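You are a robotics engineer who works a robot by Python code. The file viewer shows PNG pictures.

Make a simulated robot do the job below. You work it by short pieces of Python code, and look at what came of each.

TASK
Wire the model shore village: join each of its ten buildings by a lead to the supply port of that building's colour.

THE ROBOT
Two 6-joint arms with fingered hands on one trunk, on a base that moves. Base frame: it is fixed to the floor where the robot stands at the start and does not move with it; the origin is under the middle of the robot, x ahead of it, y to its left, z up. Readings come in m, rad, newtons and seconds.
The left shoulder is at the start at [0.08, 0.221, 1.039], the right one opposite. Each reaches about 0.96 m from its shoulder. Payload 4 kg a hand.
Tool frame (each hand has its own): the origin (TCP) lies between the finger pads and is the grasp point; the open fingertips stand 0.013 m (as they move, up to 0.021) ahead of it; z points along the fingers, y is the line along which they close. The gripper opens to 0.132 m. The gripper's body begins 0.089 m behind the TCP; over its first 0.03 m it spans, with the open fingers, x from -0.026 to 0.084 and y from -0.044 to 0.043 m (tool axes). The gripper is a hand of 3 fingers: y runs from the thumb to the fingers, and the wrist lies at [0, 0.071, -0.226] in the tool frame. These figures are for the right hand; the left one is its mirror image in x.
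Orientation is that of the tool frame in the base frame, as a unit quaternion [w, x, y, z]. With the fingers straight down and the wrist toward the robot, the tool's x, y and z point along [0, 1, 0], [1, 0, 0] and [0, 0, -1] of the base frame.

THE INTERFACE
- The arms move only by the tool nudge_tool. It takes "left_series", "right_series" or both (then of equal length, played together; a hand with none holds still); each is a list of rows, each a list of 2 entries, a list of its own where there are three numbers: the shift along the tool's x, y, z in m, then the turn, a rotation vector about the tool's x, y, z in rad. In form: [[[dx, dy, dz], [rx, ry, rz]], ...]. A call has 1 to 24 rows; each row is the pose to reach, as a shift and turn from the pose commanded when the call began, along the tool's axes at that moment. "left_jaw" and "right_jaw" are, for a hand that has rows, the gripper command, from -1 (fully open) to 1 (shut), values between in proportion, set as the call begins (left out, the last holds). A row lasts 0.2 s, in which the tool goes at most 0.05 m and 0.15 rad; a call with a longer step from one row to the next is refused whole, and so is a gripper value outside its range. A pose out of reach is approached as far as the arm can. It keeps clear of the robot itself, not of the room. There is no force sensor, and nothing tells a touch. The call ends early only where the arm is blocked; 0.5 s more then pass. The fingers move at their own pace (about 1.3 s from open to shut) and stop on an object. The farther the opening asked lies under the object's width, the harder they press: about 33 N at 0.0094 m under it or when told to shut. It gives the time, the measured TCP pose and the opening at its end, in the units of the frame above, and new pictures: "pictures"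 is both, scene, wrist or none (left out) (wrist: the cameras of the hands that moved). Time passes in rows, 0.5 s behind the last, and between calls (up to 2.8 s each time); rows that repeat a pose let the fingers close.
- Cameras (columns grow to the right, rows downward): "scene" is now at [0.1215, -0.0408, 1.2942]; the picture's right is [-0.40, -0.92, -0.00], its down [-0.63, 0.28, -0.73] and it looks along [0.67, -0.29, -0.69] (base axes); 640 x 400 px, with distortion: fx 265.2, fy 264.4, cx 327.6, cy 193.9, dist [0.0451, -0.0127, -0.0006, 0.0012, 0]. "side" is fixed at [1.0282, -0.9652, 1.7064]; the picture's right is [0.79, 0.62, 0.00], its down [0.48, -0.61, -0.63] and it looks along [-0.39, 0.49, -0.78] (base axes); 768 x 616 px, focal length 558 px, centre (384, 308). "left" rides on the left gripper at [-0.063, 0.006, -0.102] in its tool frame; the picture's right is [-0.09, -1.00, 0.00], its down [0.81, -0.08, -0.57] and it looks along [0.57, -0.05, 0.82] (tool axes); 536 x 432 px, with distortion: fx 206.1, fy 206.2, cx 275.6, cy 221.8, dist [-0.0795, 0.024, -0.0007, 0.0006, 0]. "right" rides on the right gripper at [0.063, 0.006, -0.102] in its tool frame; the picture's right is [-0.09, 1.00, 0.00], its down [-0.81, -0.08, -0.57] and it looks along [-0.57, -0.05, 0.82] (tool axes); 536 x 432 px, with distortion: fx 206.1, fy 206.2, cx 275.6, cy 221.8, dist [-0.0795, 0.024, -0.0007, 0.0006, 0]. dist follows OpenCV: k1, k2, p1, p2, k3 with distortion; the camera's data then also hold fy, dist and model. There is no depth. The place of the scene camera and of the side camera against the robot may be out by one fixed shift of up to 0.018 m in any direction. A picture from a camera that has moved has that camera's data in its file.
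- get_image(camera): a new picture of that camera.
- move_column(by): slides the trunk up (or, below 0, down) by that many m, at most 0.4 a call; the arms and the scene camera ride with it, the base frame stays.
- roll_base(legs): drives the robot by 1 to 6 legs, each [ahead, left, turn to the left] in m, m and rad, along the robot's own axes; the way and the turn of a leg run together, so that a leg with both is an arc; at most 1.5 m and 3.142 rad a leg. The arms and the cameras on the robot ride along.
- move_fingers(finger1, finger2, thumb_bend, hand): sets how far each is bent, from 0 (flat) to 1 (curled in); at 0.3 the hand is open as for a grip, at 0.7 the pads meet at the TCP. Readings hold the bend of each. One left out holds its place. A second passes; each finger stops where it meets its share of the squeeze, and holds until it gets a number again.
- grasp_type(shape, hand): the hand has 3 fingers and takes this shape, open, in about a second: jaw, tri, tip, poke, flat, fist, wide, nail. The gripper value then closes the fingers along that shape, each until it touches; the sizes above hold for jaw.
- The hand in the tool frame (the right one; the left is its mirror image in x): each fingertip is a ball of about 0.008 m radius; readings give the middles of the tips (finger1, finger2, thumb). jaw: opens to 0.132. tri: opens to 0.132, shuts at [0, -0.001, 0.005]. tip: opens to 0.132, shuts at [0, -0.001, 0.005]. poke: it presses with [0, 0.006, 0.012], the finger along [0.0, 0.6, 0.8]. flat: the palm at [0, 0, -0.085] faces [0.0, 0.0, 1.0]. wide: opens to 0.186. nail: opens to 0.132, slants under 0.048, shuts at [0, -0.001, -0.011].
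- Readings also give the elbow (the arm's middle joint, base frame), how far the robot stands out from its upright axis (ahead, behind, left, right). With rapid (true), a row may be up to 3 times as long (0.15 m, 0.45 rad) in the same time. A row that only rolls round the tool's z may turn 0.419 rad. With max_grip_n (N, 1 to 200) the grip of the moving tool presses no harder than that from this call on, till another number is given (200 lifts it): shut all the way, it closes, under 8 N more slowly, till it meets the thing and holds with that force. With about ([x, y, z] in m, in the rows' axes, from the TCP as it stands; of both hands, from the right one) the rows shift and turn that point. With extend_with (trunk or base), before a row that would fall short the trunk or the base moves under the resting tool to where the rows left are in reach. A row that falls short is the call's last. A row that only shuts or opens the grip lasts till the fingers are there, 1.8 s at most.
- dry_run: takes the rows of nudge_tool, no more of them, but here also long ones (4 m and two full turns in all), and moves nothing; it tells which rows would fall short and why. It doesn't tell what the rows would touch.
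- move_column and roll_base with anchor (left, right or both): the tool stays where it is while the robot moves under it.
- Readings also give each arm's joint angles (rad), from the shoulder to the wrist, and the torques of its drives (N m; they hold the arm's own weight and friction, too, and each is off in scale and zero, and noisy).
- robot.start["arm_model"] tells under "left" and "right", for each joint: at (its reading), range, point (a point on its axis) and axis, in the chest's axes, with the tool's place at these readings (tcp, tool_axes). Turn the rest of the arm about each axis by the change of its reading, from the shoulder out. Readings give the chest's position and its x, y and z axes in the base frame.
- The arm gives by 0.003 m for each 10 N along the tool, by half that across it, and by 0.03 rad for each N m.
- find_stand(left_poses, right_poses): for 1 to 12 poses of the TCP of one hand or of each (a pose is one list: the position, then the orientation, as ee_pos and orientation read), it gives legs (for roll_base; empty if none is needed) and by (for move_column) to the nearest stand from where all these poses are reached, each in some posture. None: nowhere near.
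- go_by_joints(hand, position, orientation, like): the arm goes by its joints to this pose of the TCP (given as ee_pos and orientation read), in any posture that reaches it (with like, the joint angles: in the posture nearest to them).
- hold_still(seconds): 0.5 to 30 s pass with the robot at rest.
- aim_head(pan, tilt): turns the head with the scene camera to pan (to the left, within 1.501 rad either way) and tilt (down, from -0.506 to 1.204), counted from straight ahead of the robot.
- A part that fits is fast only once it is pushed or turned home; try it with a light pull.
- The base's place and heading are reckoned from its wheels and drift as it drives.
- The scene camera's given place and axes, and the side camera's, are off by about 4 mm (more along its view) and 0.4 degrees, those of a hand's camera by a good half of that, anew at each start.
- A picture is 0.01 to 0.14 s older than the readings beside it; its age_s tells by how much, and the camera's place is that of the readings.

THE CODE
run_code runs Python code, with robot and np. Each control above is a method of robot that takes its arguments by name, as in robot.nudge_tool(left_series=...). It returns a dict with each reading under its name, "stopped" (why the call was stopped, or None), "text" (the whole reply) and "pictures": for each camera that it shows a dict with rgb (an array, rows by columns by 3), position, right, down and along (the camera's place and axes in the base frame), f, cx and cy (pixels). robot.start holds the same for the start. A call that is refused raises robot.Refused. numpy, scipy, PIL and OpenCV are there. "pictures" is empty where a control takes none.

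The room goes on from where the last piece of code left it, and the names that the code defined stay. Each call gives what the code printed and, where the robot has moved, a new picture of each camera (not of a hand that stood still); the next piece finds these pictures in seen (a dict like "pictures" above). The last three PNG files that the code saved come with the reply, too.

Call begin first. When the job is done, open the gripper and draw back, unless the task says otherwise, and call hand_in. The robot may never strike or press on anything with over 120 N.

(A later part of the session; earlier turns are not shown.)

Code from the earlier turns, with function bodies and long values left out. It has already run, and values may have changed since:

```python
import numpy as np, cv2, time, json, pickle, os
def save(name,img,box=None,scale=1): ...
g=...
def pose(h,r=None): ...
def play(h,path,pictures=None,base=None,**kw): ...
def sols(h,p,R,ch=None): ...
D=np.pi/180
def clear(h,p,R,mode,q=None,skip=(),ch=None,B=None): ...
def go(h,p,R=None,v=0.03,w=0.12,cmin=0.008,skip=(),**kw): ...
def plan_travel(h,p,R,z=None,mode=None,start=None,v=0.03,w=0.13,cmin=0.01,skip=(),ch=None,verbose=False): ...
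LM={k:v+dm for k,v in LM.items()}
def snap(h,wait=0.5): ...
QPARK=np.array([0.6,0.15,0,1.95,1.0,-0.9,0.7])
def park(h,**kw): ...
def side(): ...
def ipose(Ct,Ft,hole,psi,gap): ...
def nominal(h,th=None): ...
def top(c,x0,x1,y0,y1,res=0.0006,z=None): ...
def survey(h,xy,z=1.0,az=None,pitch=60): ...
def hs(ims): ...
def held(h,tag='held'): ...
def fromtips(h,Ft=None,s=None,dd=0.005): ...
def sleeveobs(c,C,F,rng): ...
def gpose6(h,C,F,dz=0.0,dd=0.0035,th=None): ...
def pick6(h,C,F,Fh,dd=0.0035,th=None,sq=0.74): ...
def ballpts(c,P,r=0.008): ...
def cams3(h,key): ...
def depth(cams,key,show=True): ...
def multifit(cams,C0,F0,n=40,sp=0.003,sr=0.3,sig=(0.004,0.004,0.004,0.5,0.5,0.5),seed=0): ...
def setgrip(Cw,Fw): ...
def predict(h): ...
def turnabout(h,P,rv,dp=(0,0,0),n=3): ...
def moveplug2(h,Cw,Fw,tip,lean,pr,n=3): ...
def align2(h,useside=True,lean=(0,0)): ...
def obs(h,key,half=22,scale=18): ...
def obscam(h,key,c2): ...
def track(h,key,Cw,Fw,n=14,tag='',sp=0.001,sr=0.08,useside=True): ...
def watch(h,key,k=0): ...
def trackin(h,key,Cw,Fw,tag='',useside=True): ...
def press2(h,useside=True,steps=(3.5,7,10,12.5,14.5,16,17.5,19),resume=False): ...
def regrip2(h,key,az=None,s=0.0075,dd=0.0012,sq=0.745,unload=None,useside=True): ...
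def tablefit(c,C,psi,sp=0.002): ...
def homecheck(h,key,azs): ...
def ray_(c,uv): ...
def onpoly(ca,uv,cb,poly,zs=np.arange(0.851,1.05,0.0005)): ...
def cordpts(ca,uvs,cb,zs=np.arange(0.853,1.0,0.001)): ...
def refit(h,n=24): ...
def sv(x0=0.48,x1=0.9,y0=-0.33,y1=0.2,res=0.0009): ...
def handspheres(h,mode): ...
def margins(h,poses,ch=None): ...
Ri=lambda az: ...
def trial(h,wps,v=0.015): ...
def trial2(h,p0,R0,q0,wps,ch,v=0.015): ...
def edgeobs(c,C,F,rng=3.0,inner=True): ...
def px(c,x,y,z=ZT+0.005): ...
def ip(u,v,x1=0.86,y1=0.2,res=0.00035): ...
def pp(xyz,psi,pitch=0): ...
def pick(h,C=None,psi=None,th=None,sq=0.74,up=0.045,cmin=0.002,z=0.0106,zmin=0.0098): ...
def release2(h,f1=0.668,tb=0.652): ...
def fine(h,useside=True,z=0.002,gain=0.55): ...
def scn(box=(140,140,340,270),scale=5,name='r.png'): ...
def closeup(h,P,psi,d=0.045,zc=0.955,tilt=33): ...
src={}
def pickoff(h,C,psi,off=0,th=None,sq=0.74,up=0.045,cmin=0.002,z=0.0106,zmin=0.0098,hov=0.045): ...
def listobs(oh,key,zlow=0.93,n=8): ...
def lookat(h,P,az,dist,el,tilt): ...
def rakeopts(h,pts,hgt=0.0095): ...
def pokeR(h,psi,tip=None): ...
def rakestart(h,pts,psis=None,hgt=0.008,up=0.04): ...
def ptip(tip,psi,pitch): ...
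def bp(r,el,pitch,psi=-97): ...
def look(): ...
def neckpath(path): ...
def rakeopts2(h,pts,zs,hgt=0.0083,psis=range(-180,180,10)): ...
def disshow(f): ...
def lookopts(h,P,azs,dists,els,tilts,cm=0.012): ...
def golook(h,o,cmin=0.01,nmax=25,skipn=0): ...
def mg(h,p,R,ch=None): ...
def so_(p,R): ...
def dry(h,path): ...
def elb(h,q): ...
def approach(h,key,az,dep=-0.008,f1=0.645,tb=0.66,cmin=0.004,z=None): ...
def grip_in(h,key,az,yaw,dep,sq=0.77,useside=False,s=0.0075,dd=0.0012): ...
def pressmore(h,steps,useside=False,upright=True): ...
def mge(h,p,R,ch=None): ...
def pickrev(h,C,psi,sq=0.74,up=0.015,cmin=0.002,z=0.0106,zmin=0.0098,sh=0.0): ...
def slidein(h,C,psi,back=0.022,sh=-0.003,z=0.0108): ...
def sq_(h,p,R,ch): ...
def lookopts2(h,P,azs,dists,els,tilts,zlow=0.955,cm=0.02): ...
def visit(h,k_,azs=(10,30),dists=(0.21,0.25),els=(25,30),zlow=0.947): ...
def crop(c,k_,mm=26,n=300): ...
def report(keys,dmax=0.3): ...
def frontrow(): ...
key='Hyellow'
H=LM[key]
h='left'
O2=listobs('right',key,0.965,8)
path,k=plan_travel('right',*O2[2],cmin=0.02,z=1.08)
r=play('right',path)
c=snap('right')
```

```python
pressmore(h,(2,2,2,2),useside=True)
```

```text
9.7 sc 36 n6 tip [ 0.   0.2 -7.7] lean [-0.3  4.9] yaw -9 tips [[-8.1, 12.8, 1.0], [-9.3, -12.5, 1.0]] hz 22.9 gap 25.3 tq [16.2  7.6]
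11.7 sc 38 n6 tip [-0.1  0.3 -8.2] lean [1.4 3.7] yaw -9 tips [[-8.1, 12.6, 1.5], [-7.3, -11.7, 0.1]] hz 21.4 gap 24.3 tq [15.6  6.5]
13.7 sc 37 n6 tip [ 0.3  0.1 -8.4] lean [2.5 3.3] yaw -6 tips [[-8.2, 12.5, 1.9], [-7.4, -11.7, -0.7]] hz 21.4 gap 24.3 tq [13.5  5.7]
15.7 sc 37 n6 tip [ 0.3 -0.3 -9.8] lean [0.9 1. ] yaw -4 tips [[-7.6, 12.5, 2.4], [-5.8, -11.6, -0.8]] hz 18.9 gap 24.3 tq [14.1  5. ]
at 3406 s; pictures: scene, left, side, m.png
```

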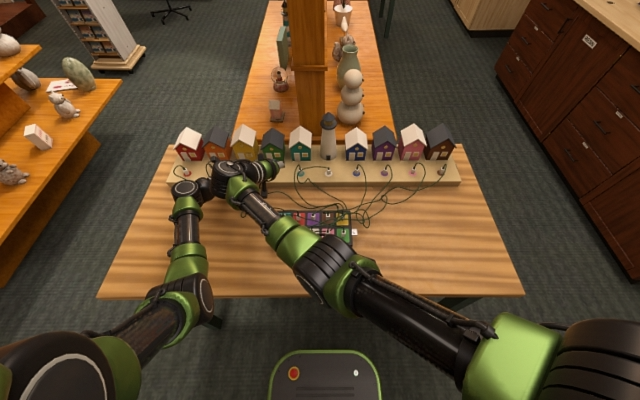

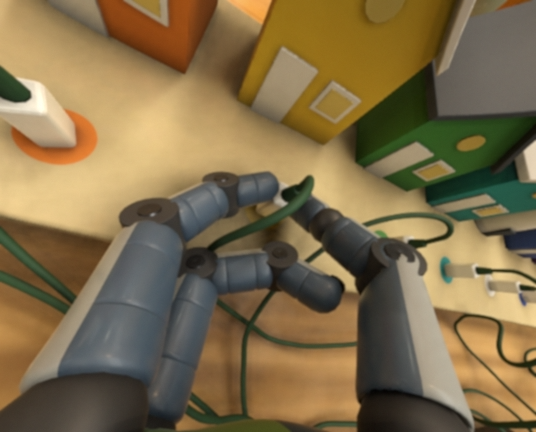

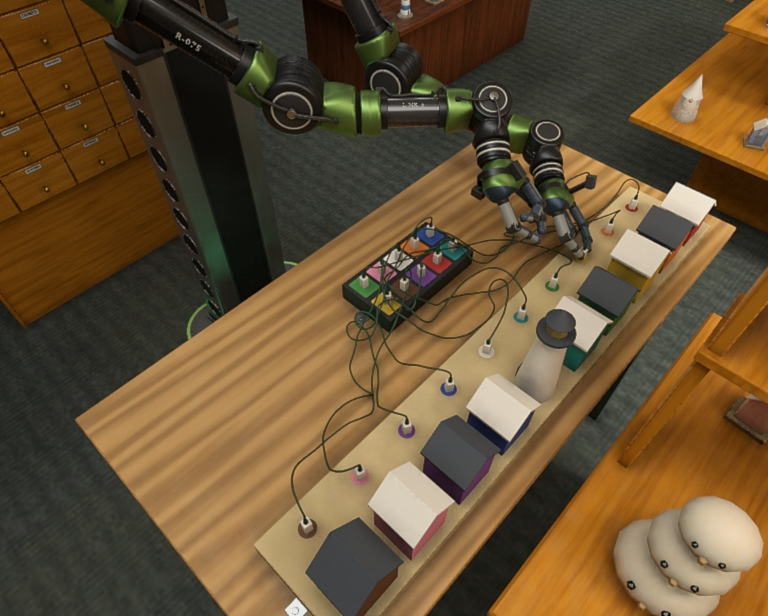

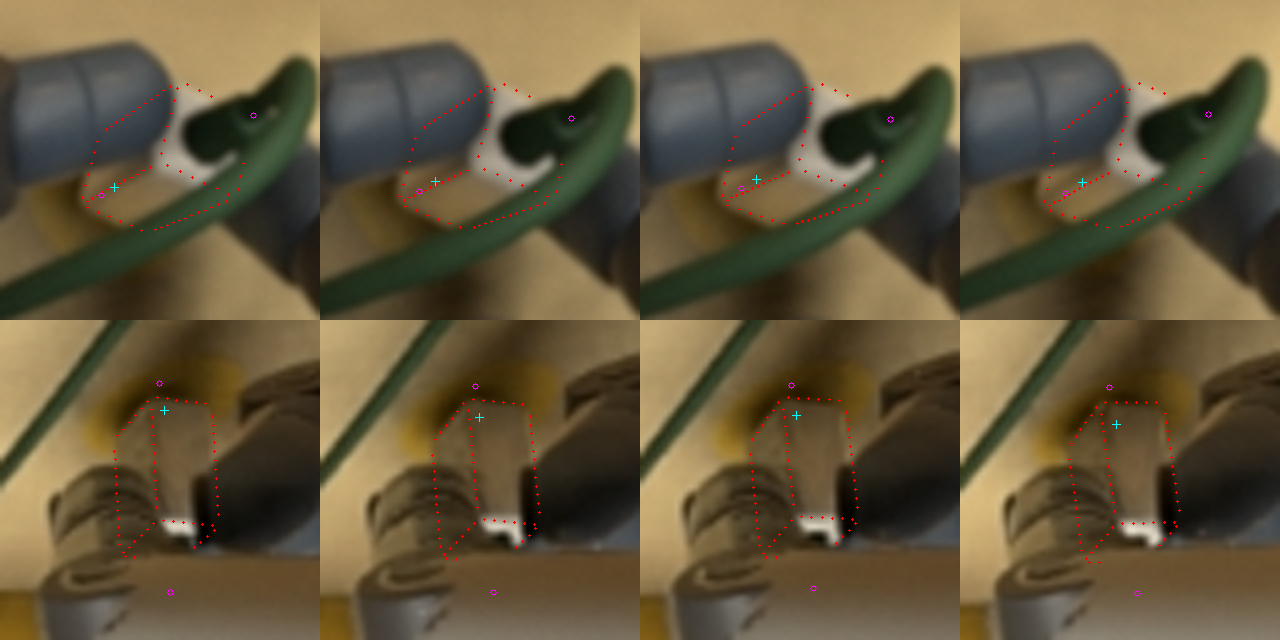

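```python
g.pressed-=2.0
release2('left',f1=0.668,tb=0.645)
print(pose('left'))
```

```text
gap 36.3 [0.65, 1.0, 0.64]
seated Hyellow tip [-1.1  1.2 -8. ] lean [-0.1  2.5] rms 1.15 reg 51
(array([ 0.8342, -0.1197,  0.9341]), array([[-0.6583, -0.021 ,  0.7525],
       [-0.2939,  0.9274, -0.2313],
       [-0.693 , -0.3734, -0.6167]]))
at 3410 s; pictures: scene, left, side, s.png
```

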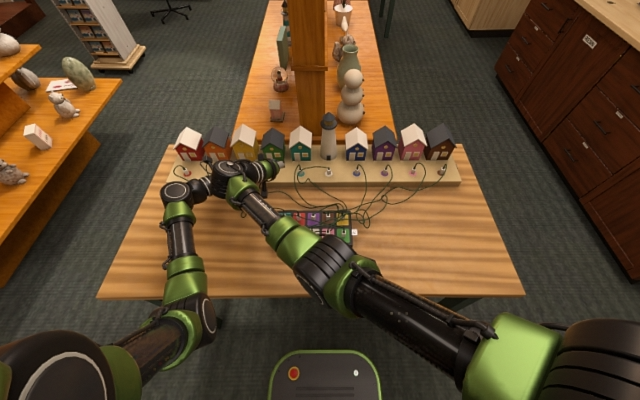

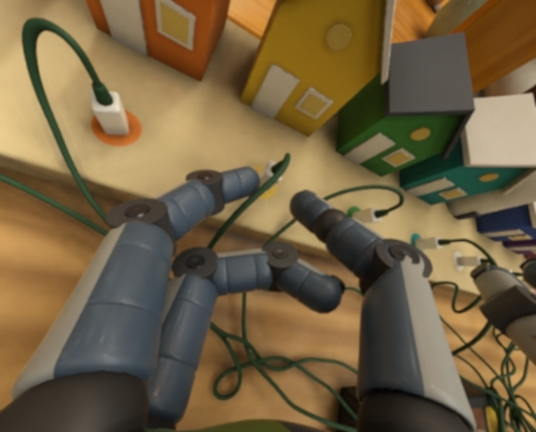

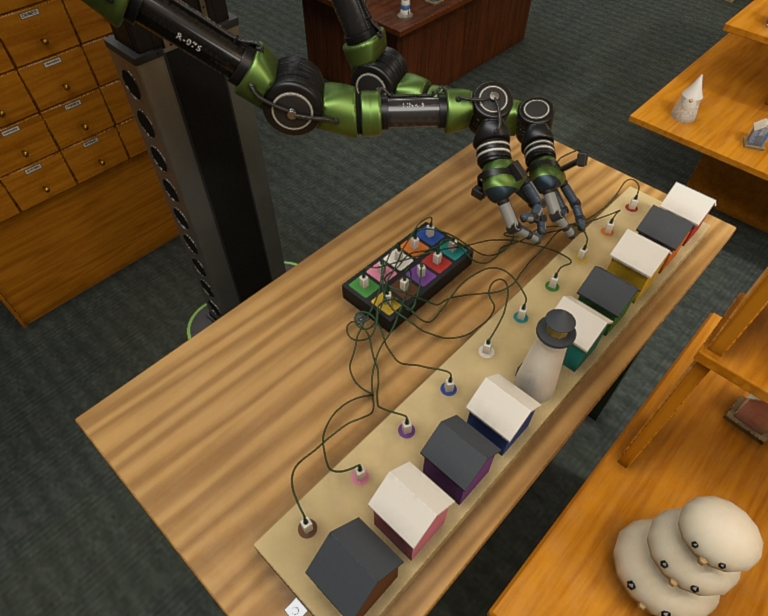

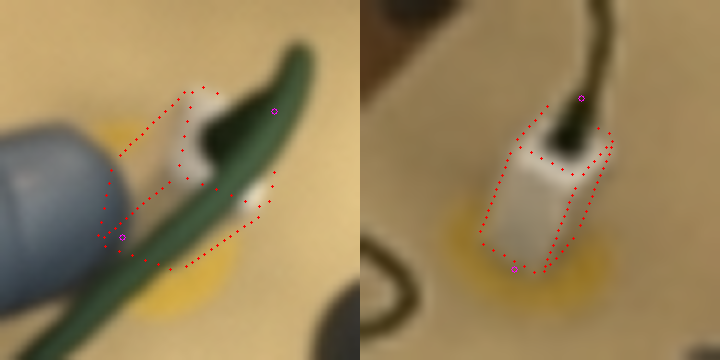

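```python
go('left',pose('left')[0]+np.array([-0.02,0,0.03]),v=0.012,cmin=0.003)
g.useobs=False
s=snap('right')
for k in ['Hyellow','Hgreen','Horange']:
    try:
        print(k, depth([s],k))
    except Exception as e:
        print(k,'err',e)
print(pose('left')[0],pose('right')[0])
```

```text
Hyellow sc 33.7 depth [-9.3, -9.3, -9.3, -9.3, -9.3] sd 0.31 yaw -12 lean [1.1 0.3] dist [0.25] reg [82]
Hyellow (array([ 0.8698, -0.1297,  0.8982]), array([[ 0.02  ,  0.1993,  0.9797],
       [ 0.0052,  0.9799, -0.1994],
       [-0.9998,  0.0091,  0.0186]]))
Hgreen sc 35.5 depth [-8.8, -8.8, -8.8, -8.8, -8.8] sd 0.37 yaw 12 lean [ 1.1 -1.7] dist [0.22] reg [86]
Hgreen (array([ 0.8579, -0.2333,  0.8987]), array([[ 0.0188, -0.2051,  0.9786],
       [-0.03  ,  0.9782,  0.2056],
       [-0.9994, -0.0333,  0.0122]]))
Horange sc 37.8 depth [-8.8, -8.8, -8.8, -8.9, -8.9] sd 0.25 yaw 17 lean [ 0.6 -0.9] dist [0.31] reg [49]
Horange (array([ 0.8812, -0.0252,  0.8987]), array([[ 0.0103, -0.2878,  0.9576],
       [-0.015 ,  0.9575,  0.2879],
       [-0.9998, -0.0173,  0.0056]]))
[ 0.8142 -0.119   0.9646] [ 0.8045 -0.2404  0.9985]
at 3412 s; pictures: scene, left, side
```

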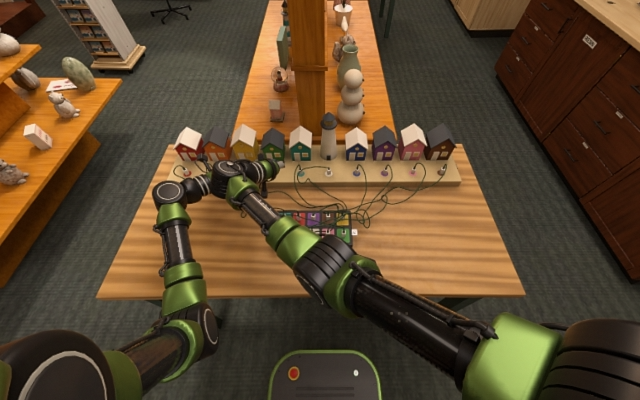

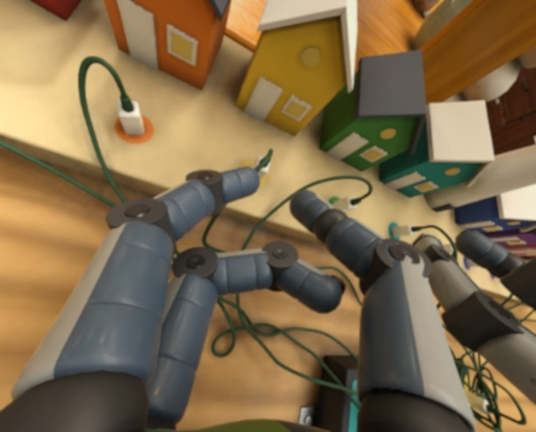

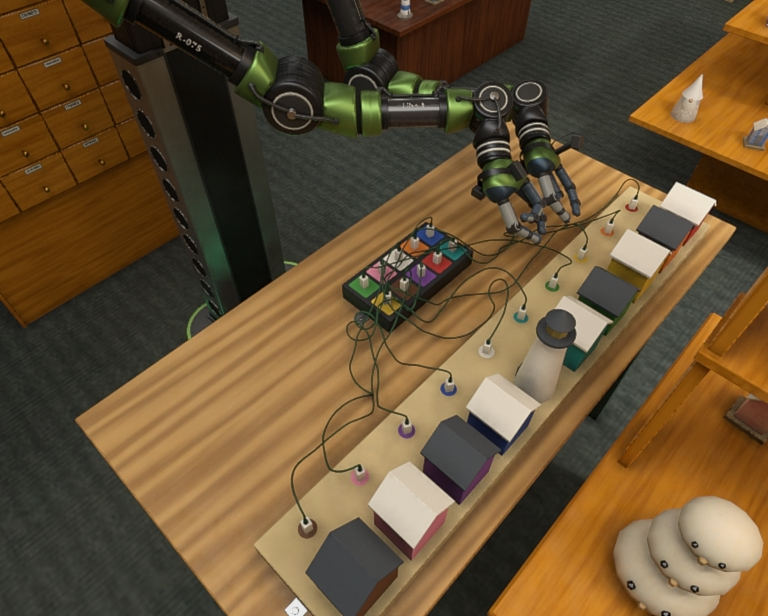

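```python
print(src['park'] if 'park' in src else '')
go('right',pose('right')[0]+np.array([-0.01,-0.04,0.07]),v=0.02)
go('left',pose('left')[0]+np.array([-0.01,0.02,0.08]),v=0.015)
print(pose('left')[0],pose('right')[0])
```

```text
[ 0.8051 -0.0993  1.0442] [ 0.7951 -0.2791  1.0691]
at 3415 s; pictures: scene, right, left, side
```

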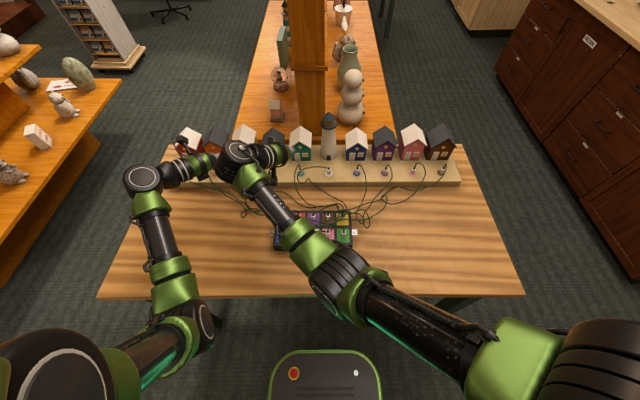

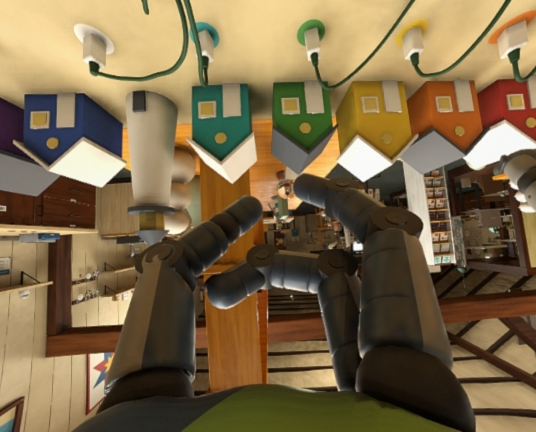

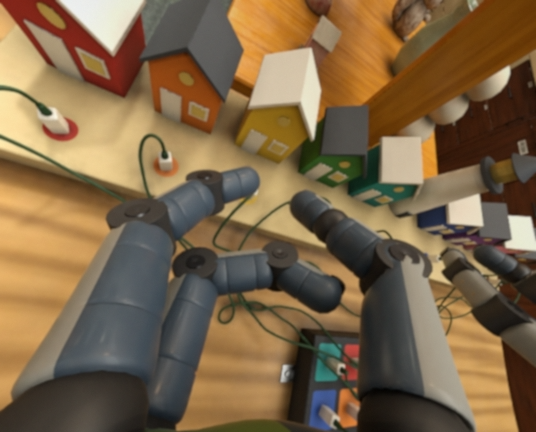

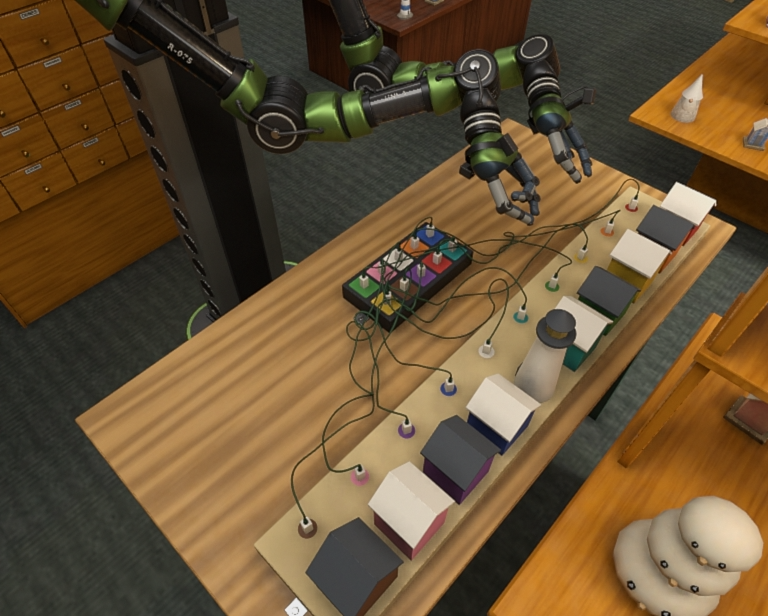

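```python
print(QPARK)
park('right')
print(pose('right'))
```

```text
[ 0.6   0.15  0.    1.95  1.   -0.9   0.7 ]
(array([ 0.663 , -0.9198,  1.1899]), array([[ 0.0502, -0.6405,  0.7663],
       [ 0.0554, -0.7643, -0.6425],
       [ 0.9972,  0.0747, -0.0029]]))
at 3423 s; pictures: scene, right, side
```

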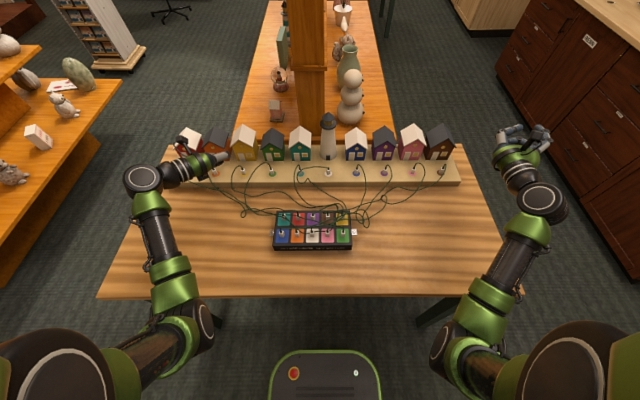

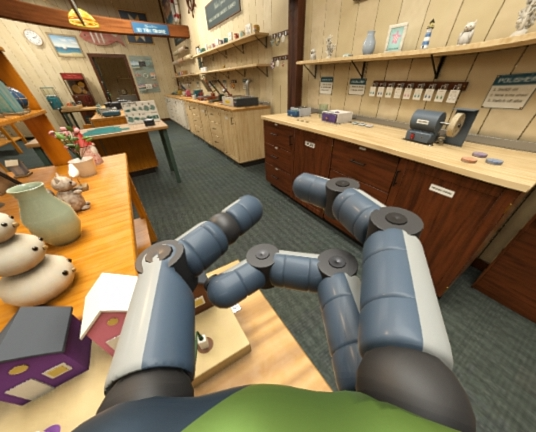

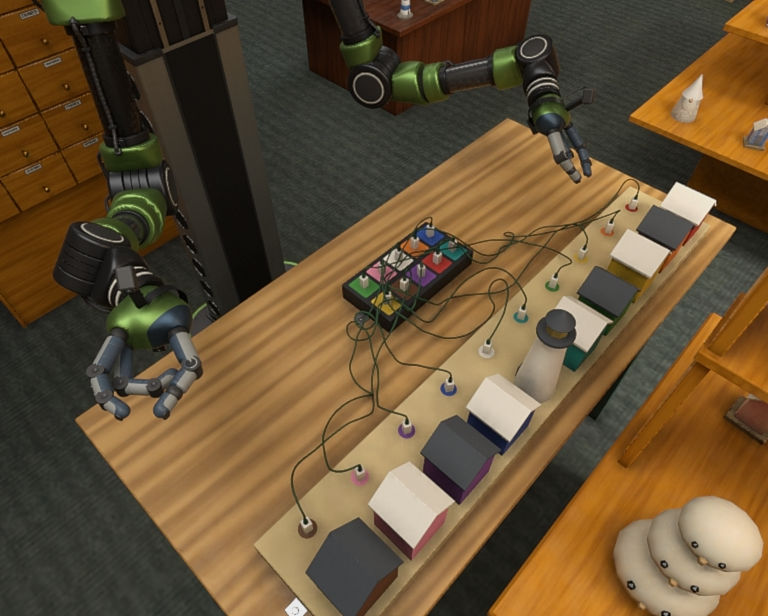

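```python
park('left')
for hh in ['left','right']:
    r=robot.grasp_type(shape='jaw',hand=hh)
    print(r['stopped'])
print(r['text'][:1500])
from PIL import Image
im=robot.get_image(camera='side')['pictures']['side']['rgb']
Image.fromarray(im[150:560,260:680]).resize((1260,1230),Image.LANCZOS).save('fin1.png')
im=robot.get_image(camera='scene')['pictures']['scene']['rgb']
Image.fromarray(im[105:260,160:480]).resize((1600,775),Image.LANCZOS).save('fin2.png')
```

```text
None
None
t: 3426.9
left_ee_pos: [0.7851, 0.0992, 1.1861]
left_orientation: [0.678, -0.134, 0.698, 0.188]
left_grip_width: 0.1312
left_shape: jaw
left_bend: [0.3, 0.29, 0.3]
left_fingertips: [[-0.0115, 0.074, 0.0048], [0.0125, 0.0747, 0.0049], [0.0005, -0.0748, 0.0037]]
left_joint angles: [0.602, 0.145, 0.0, 1.957, 0.998, -0.904, 0.703]
left_joint torques: [-0.24, 14.58, -1.17, 9.04, 0.64, 0.76, -0.5]
left_elbow: [0.271, -0.0853, 1.0571]
right_ee_pos: [0.663, -0.9199, 1.1901]
right_orientation: [0.266, 0.674, -0.217, 0.654]
right_grip_width: 0.1114
right_shape: jaw
right_bend: [0.38, 0.37, 0.36]
right_fingertips: [[0.0116, 0.0606, 0.0065], [-0.0116, 0.0634, 0.0056], [-0.0003, -0.0635, 0.0047]]
right_joint angles: [0.599, 0.14, 0.0, 1.972, 0.99, -0.901, 0.716]
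right_joint torques: [0.9, 17.46, 1.9, 7.32, 0.44, 0.53, -0.02]
right_elbow: [0.2049, -0.6244, 1.0527]
trunk travel left (down, up): [-0.673, 0.167]
robot x, y, heading: [0.085, -0.335, -0.114]
stands out: [0.7, 0.29, 0.593, 0.58]
chest position: [0.0888, -0.3374, 1.4186]
chest axes: [[0.9932, -0.1165, -0.002], [0.1165, 0.9932, 0.0], [0.002, -0.0002, 1.0]]
head pan, tilt: [0.0, 0.949]
at 3427 s; pictures: scene, right, left, side, fin1.png, fin2.png
```

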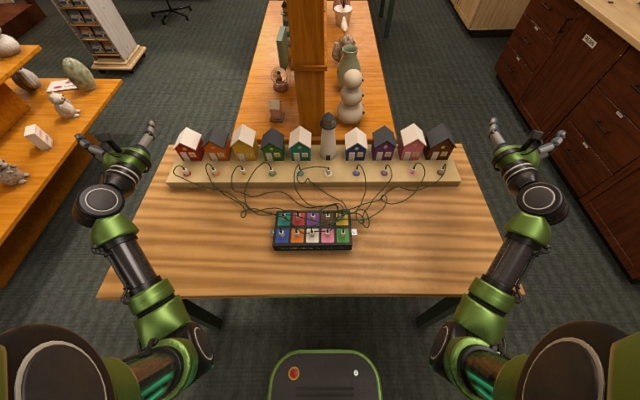

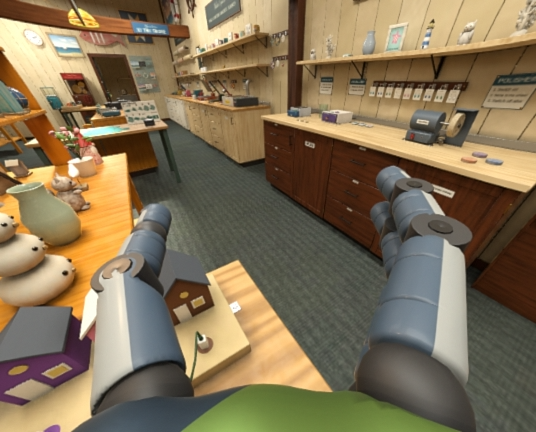

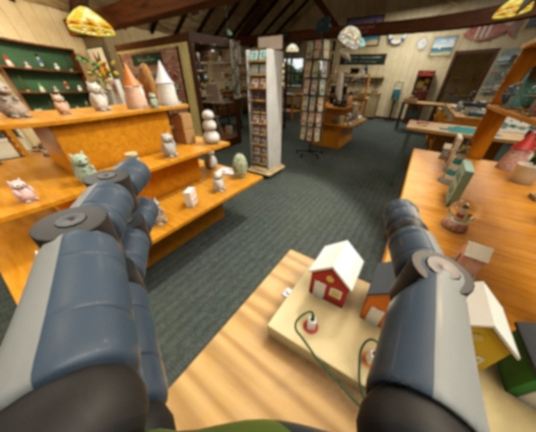

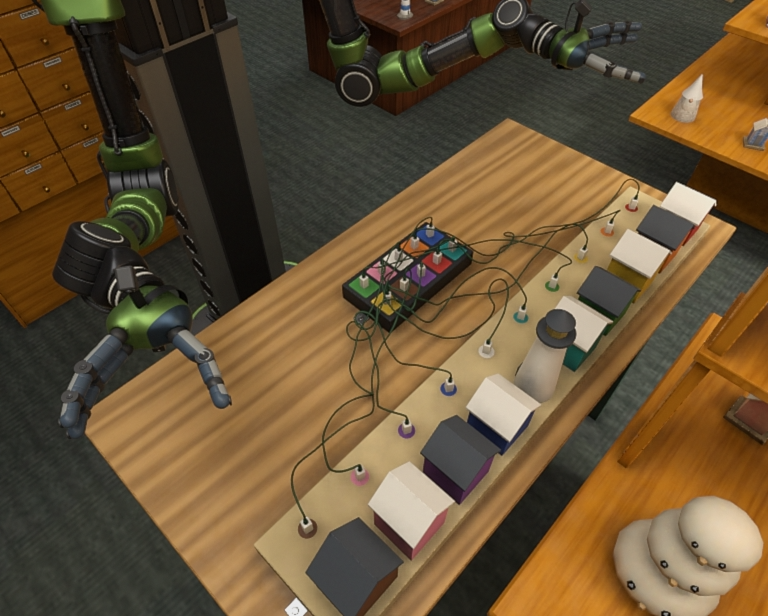

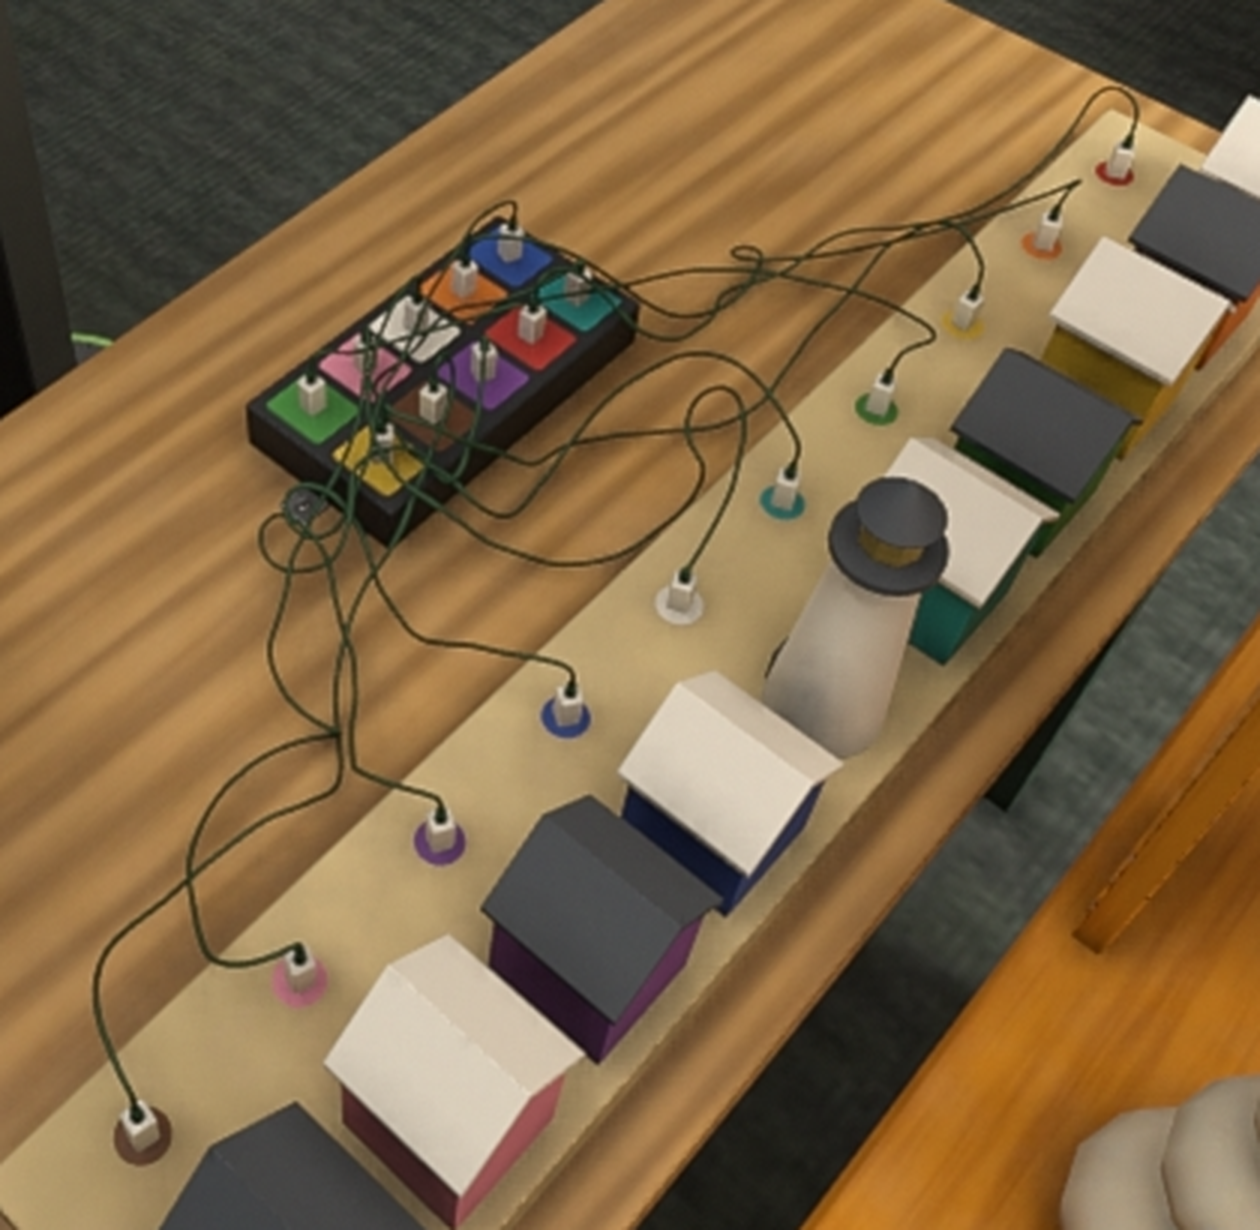

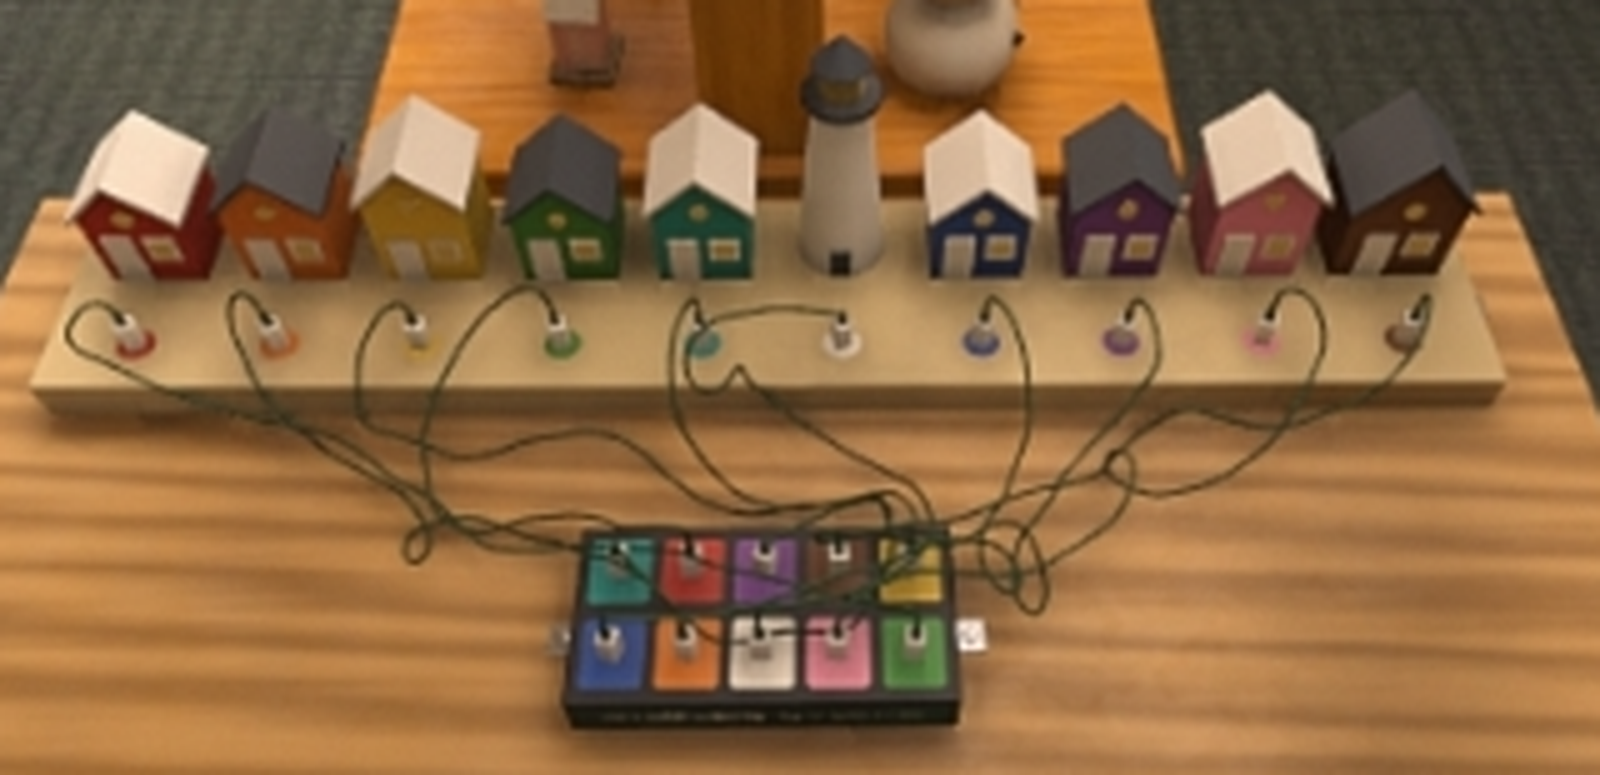

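Request:
hand_in()

```text
Handed in.
```

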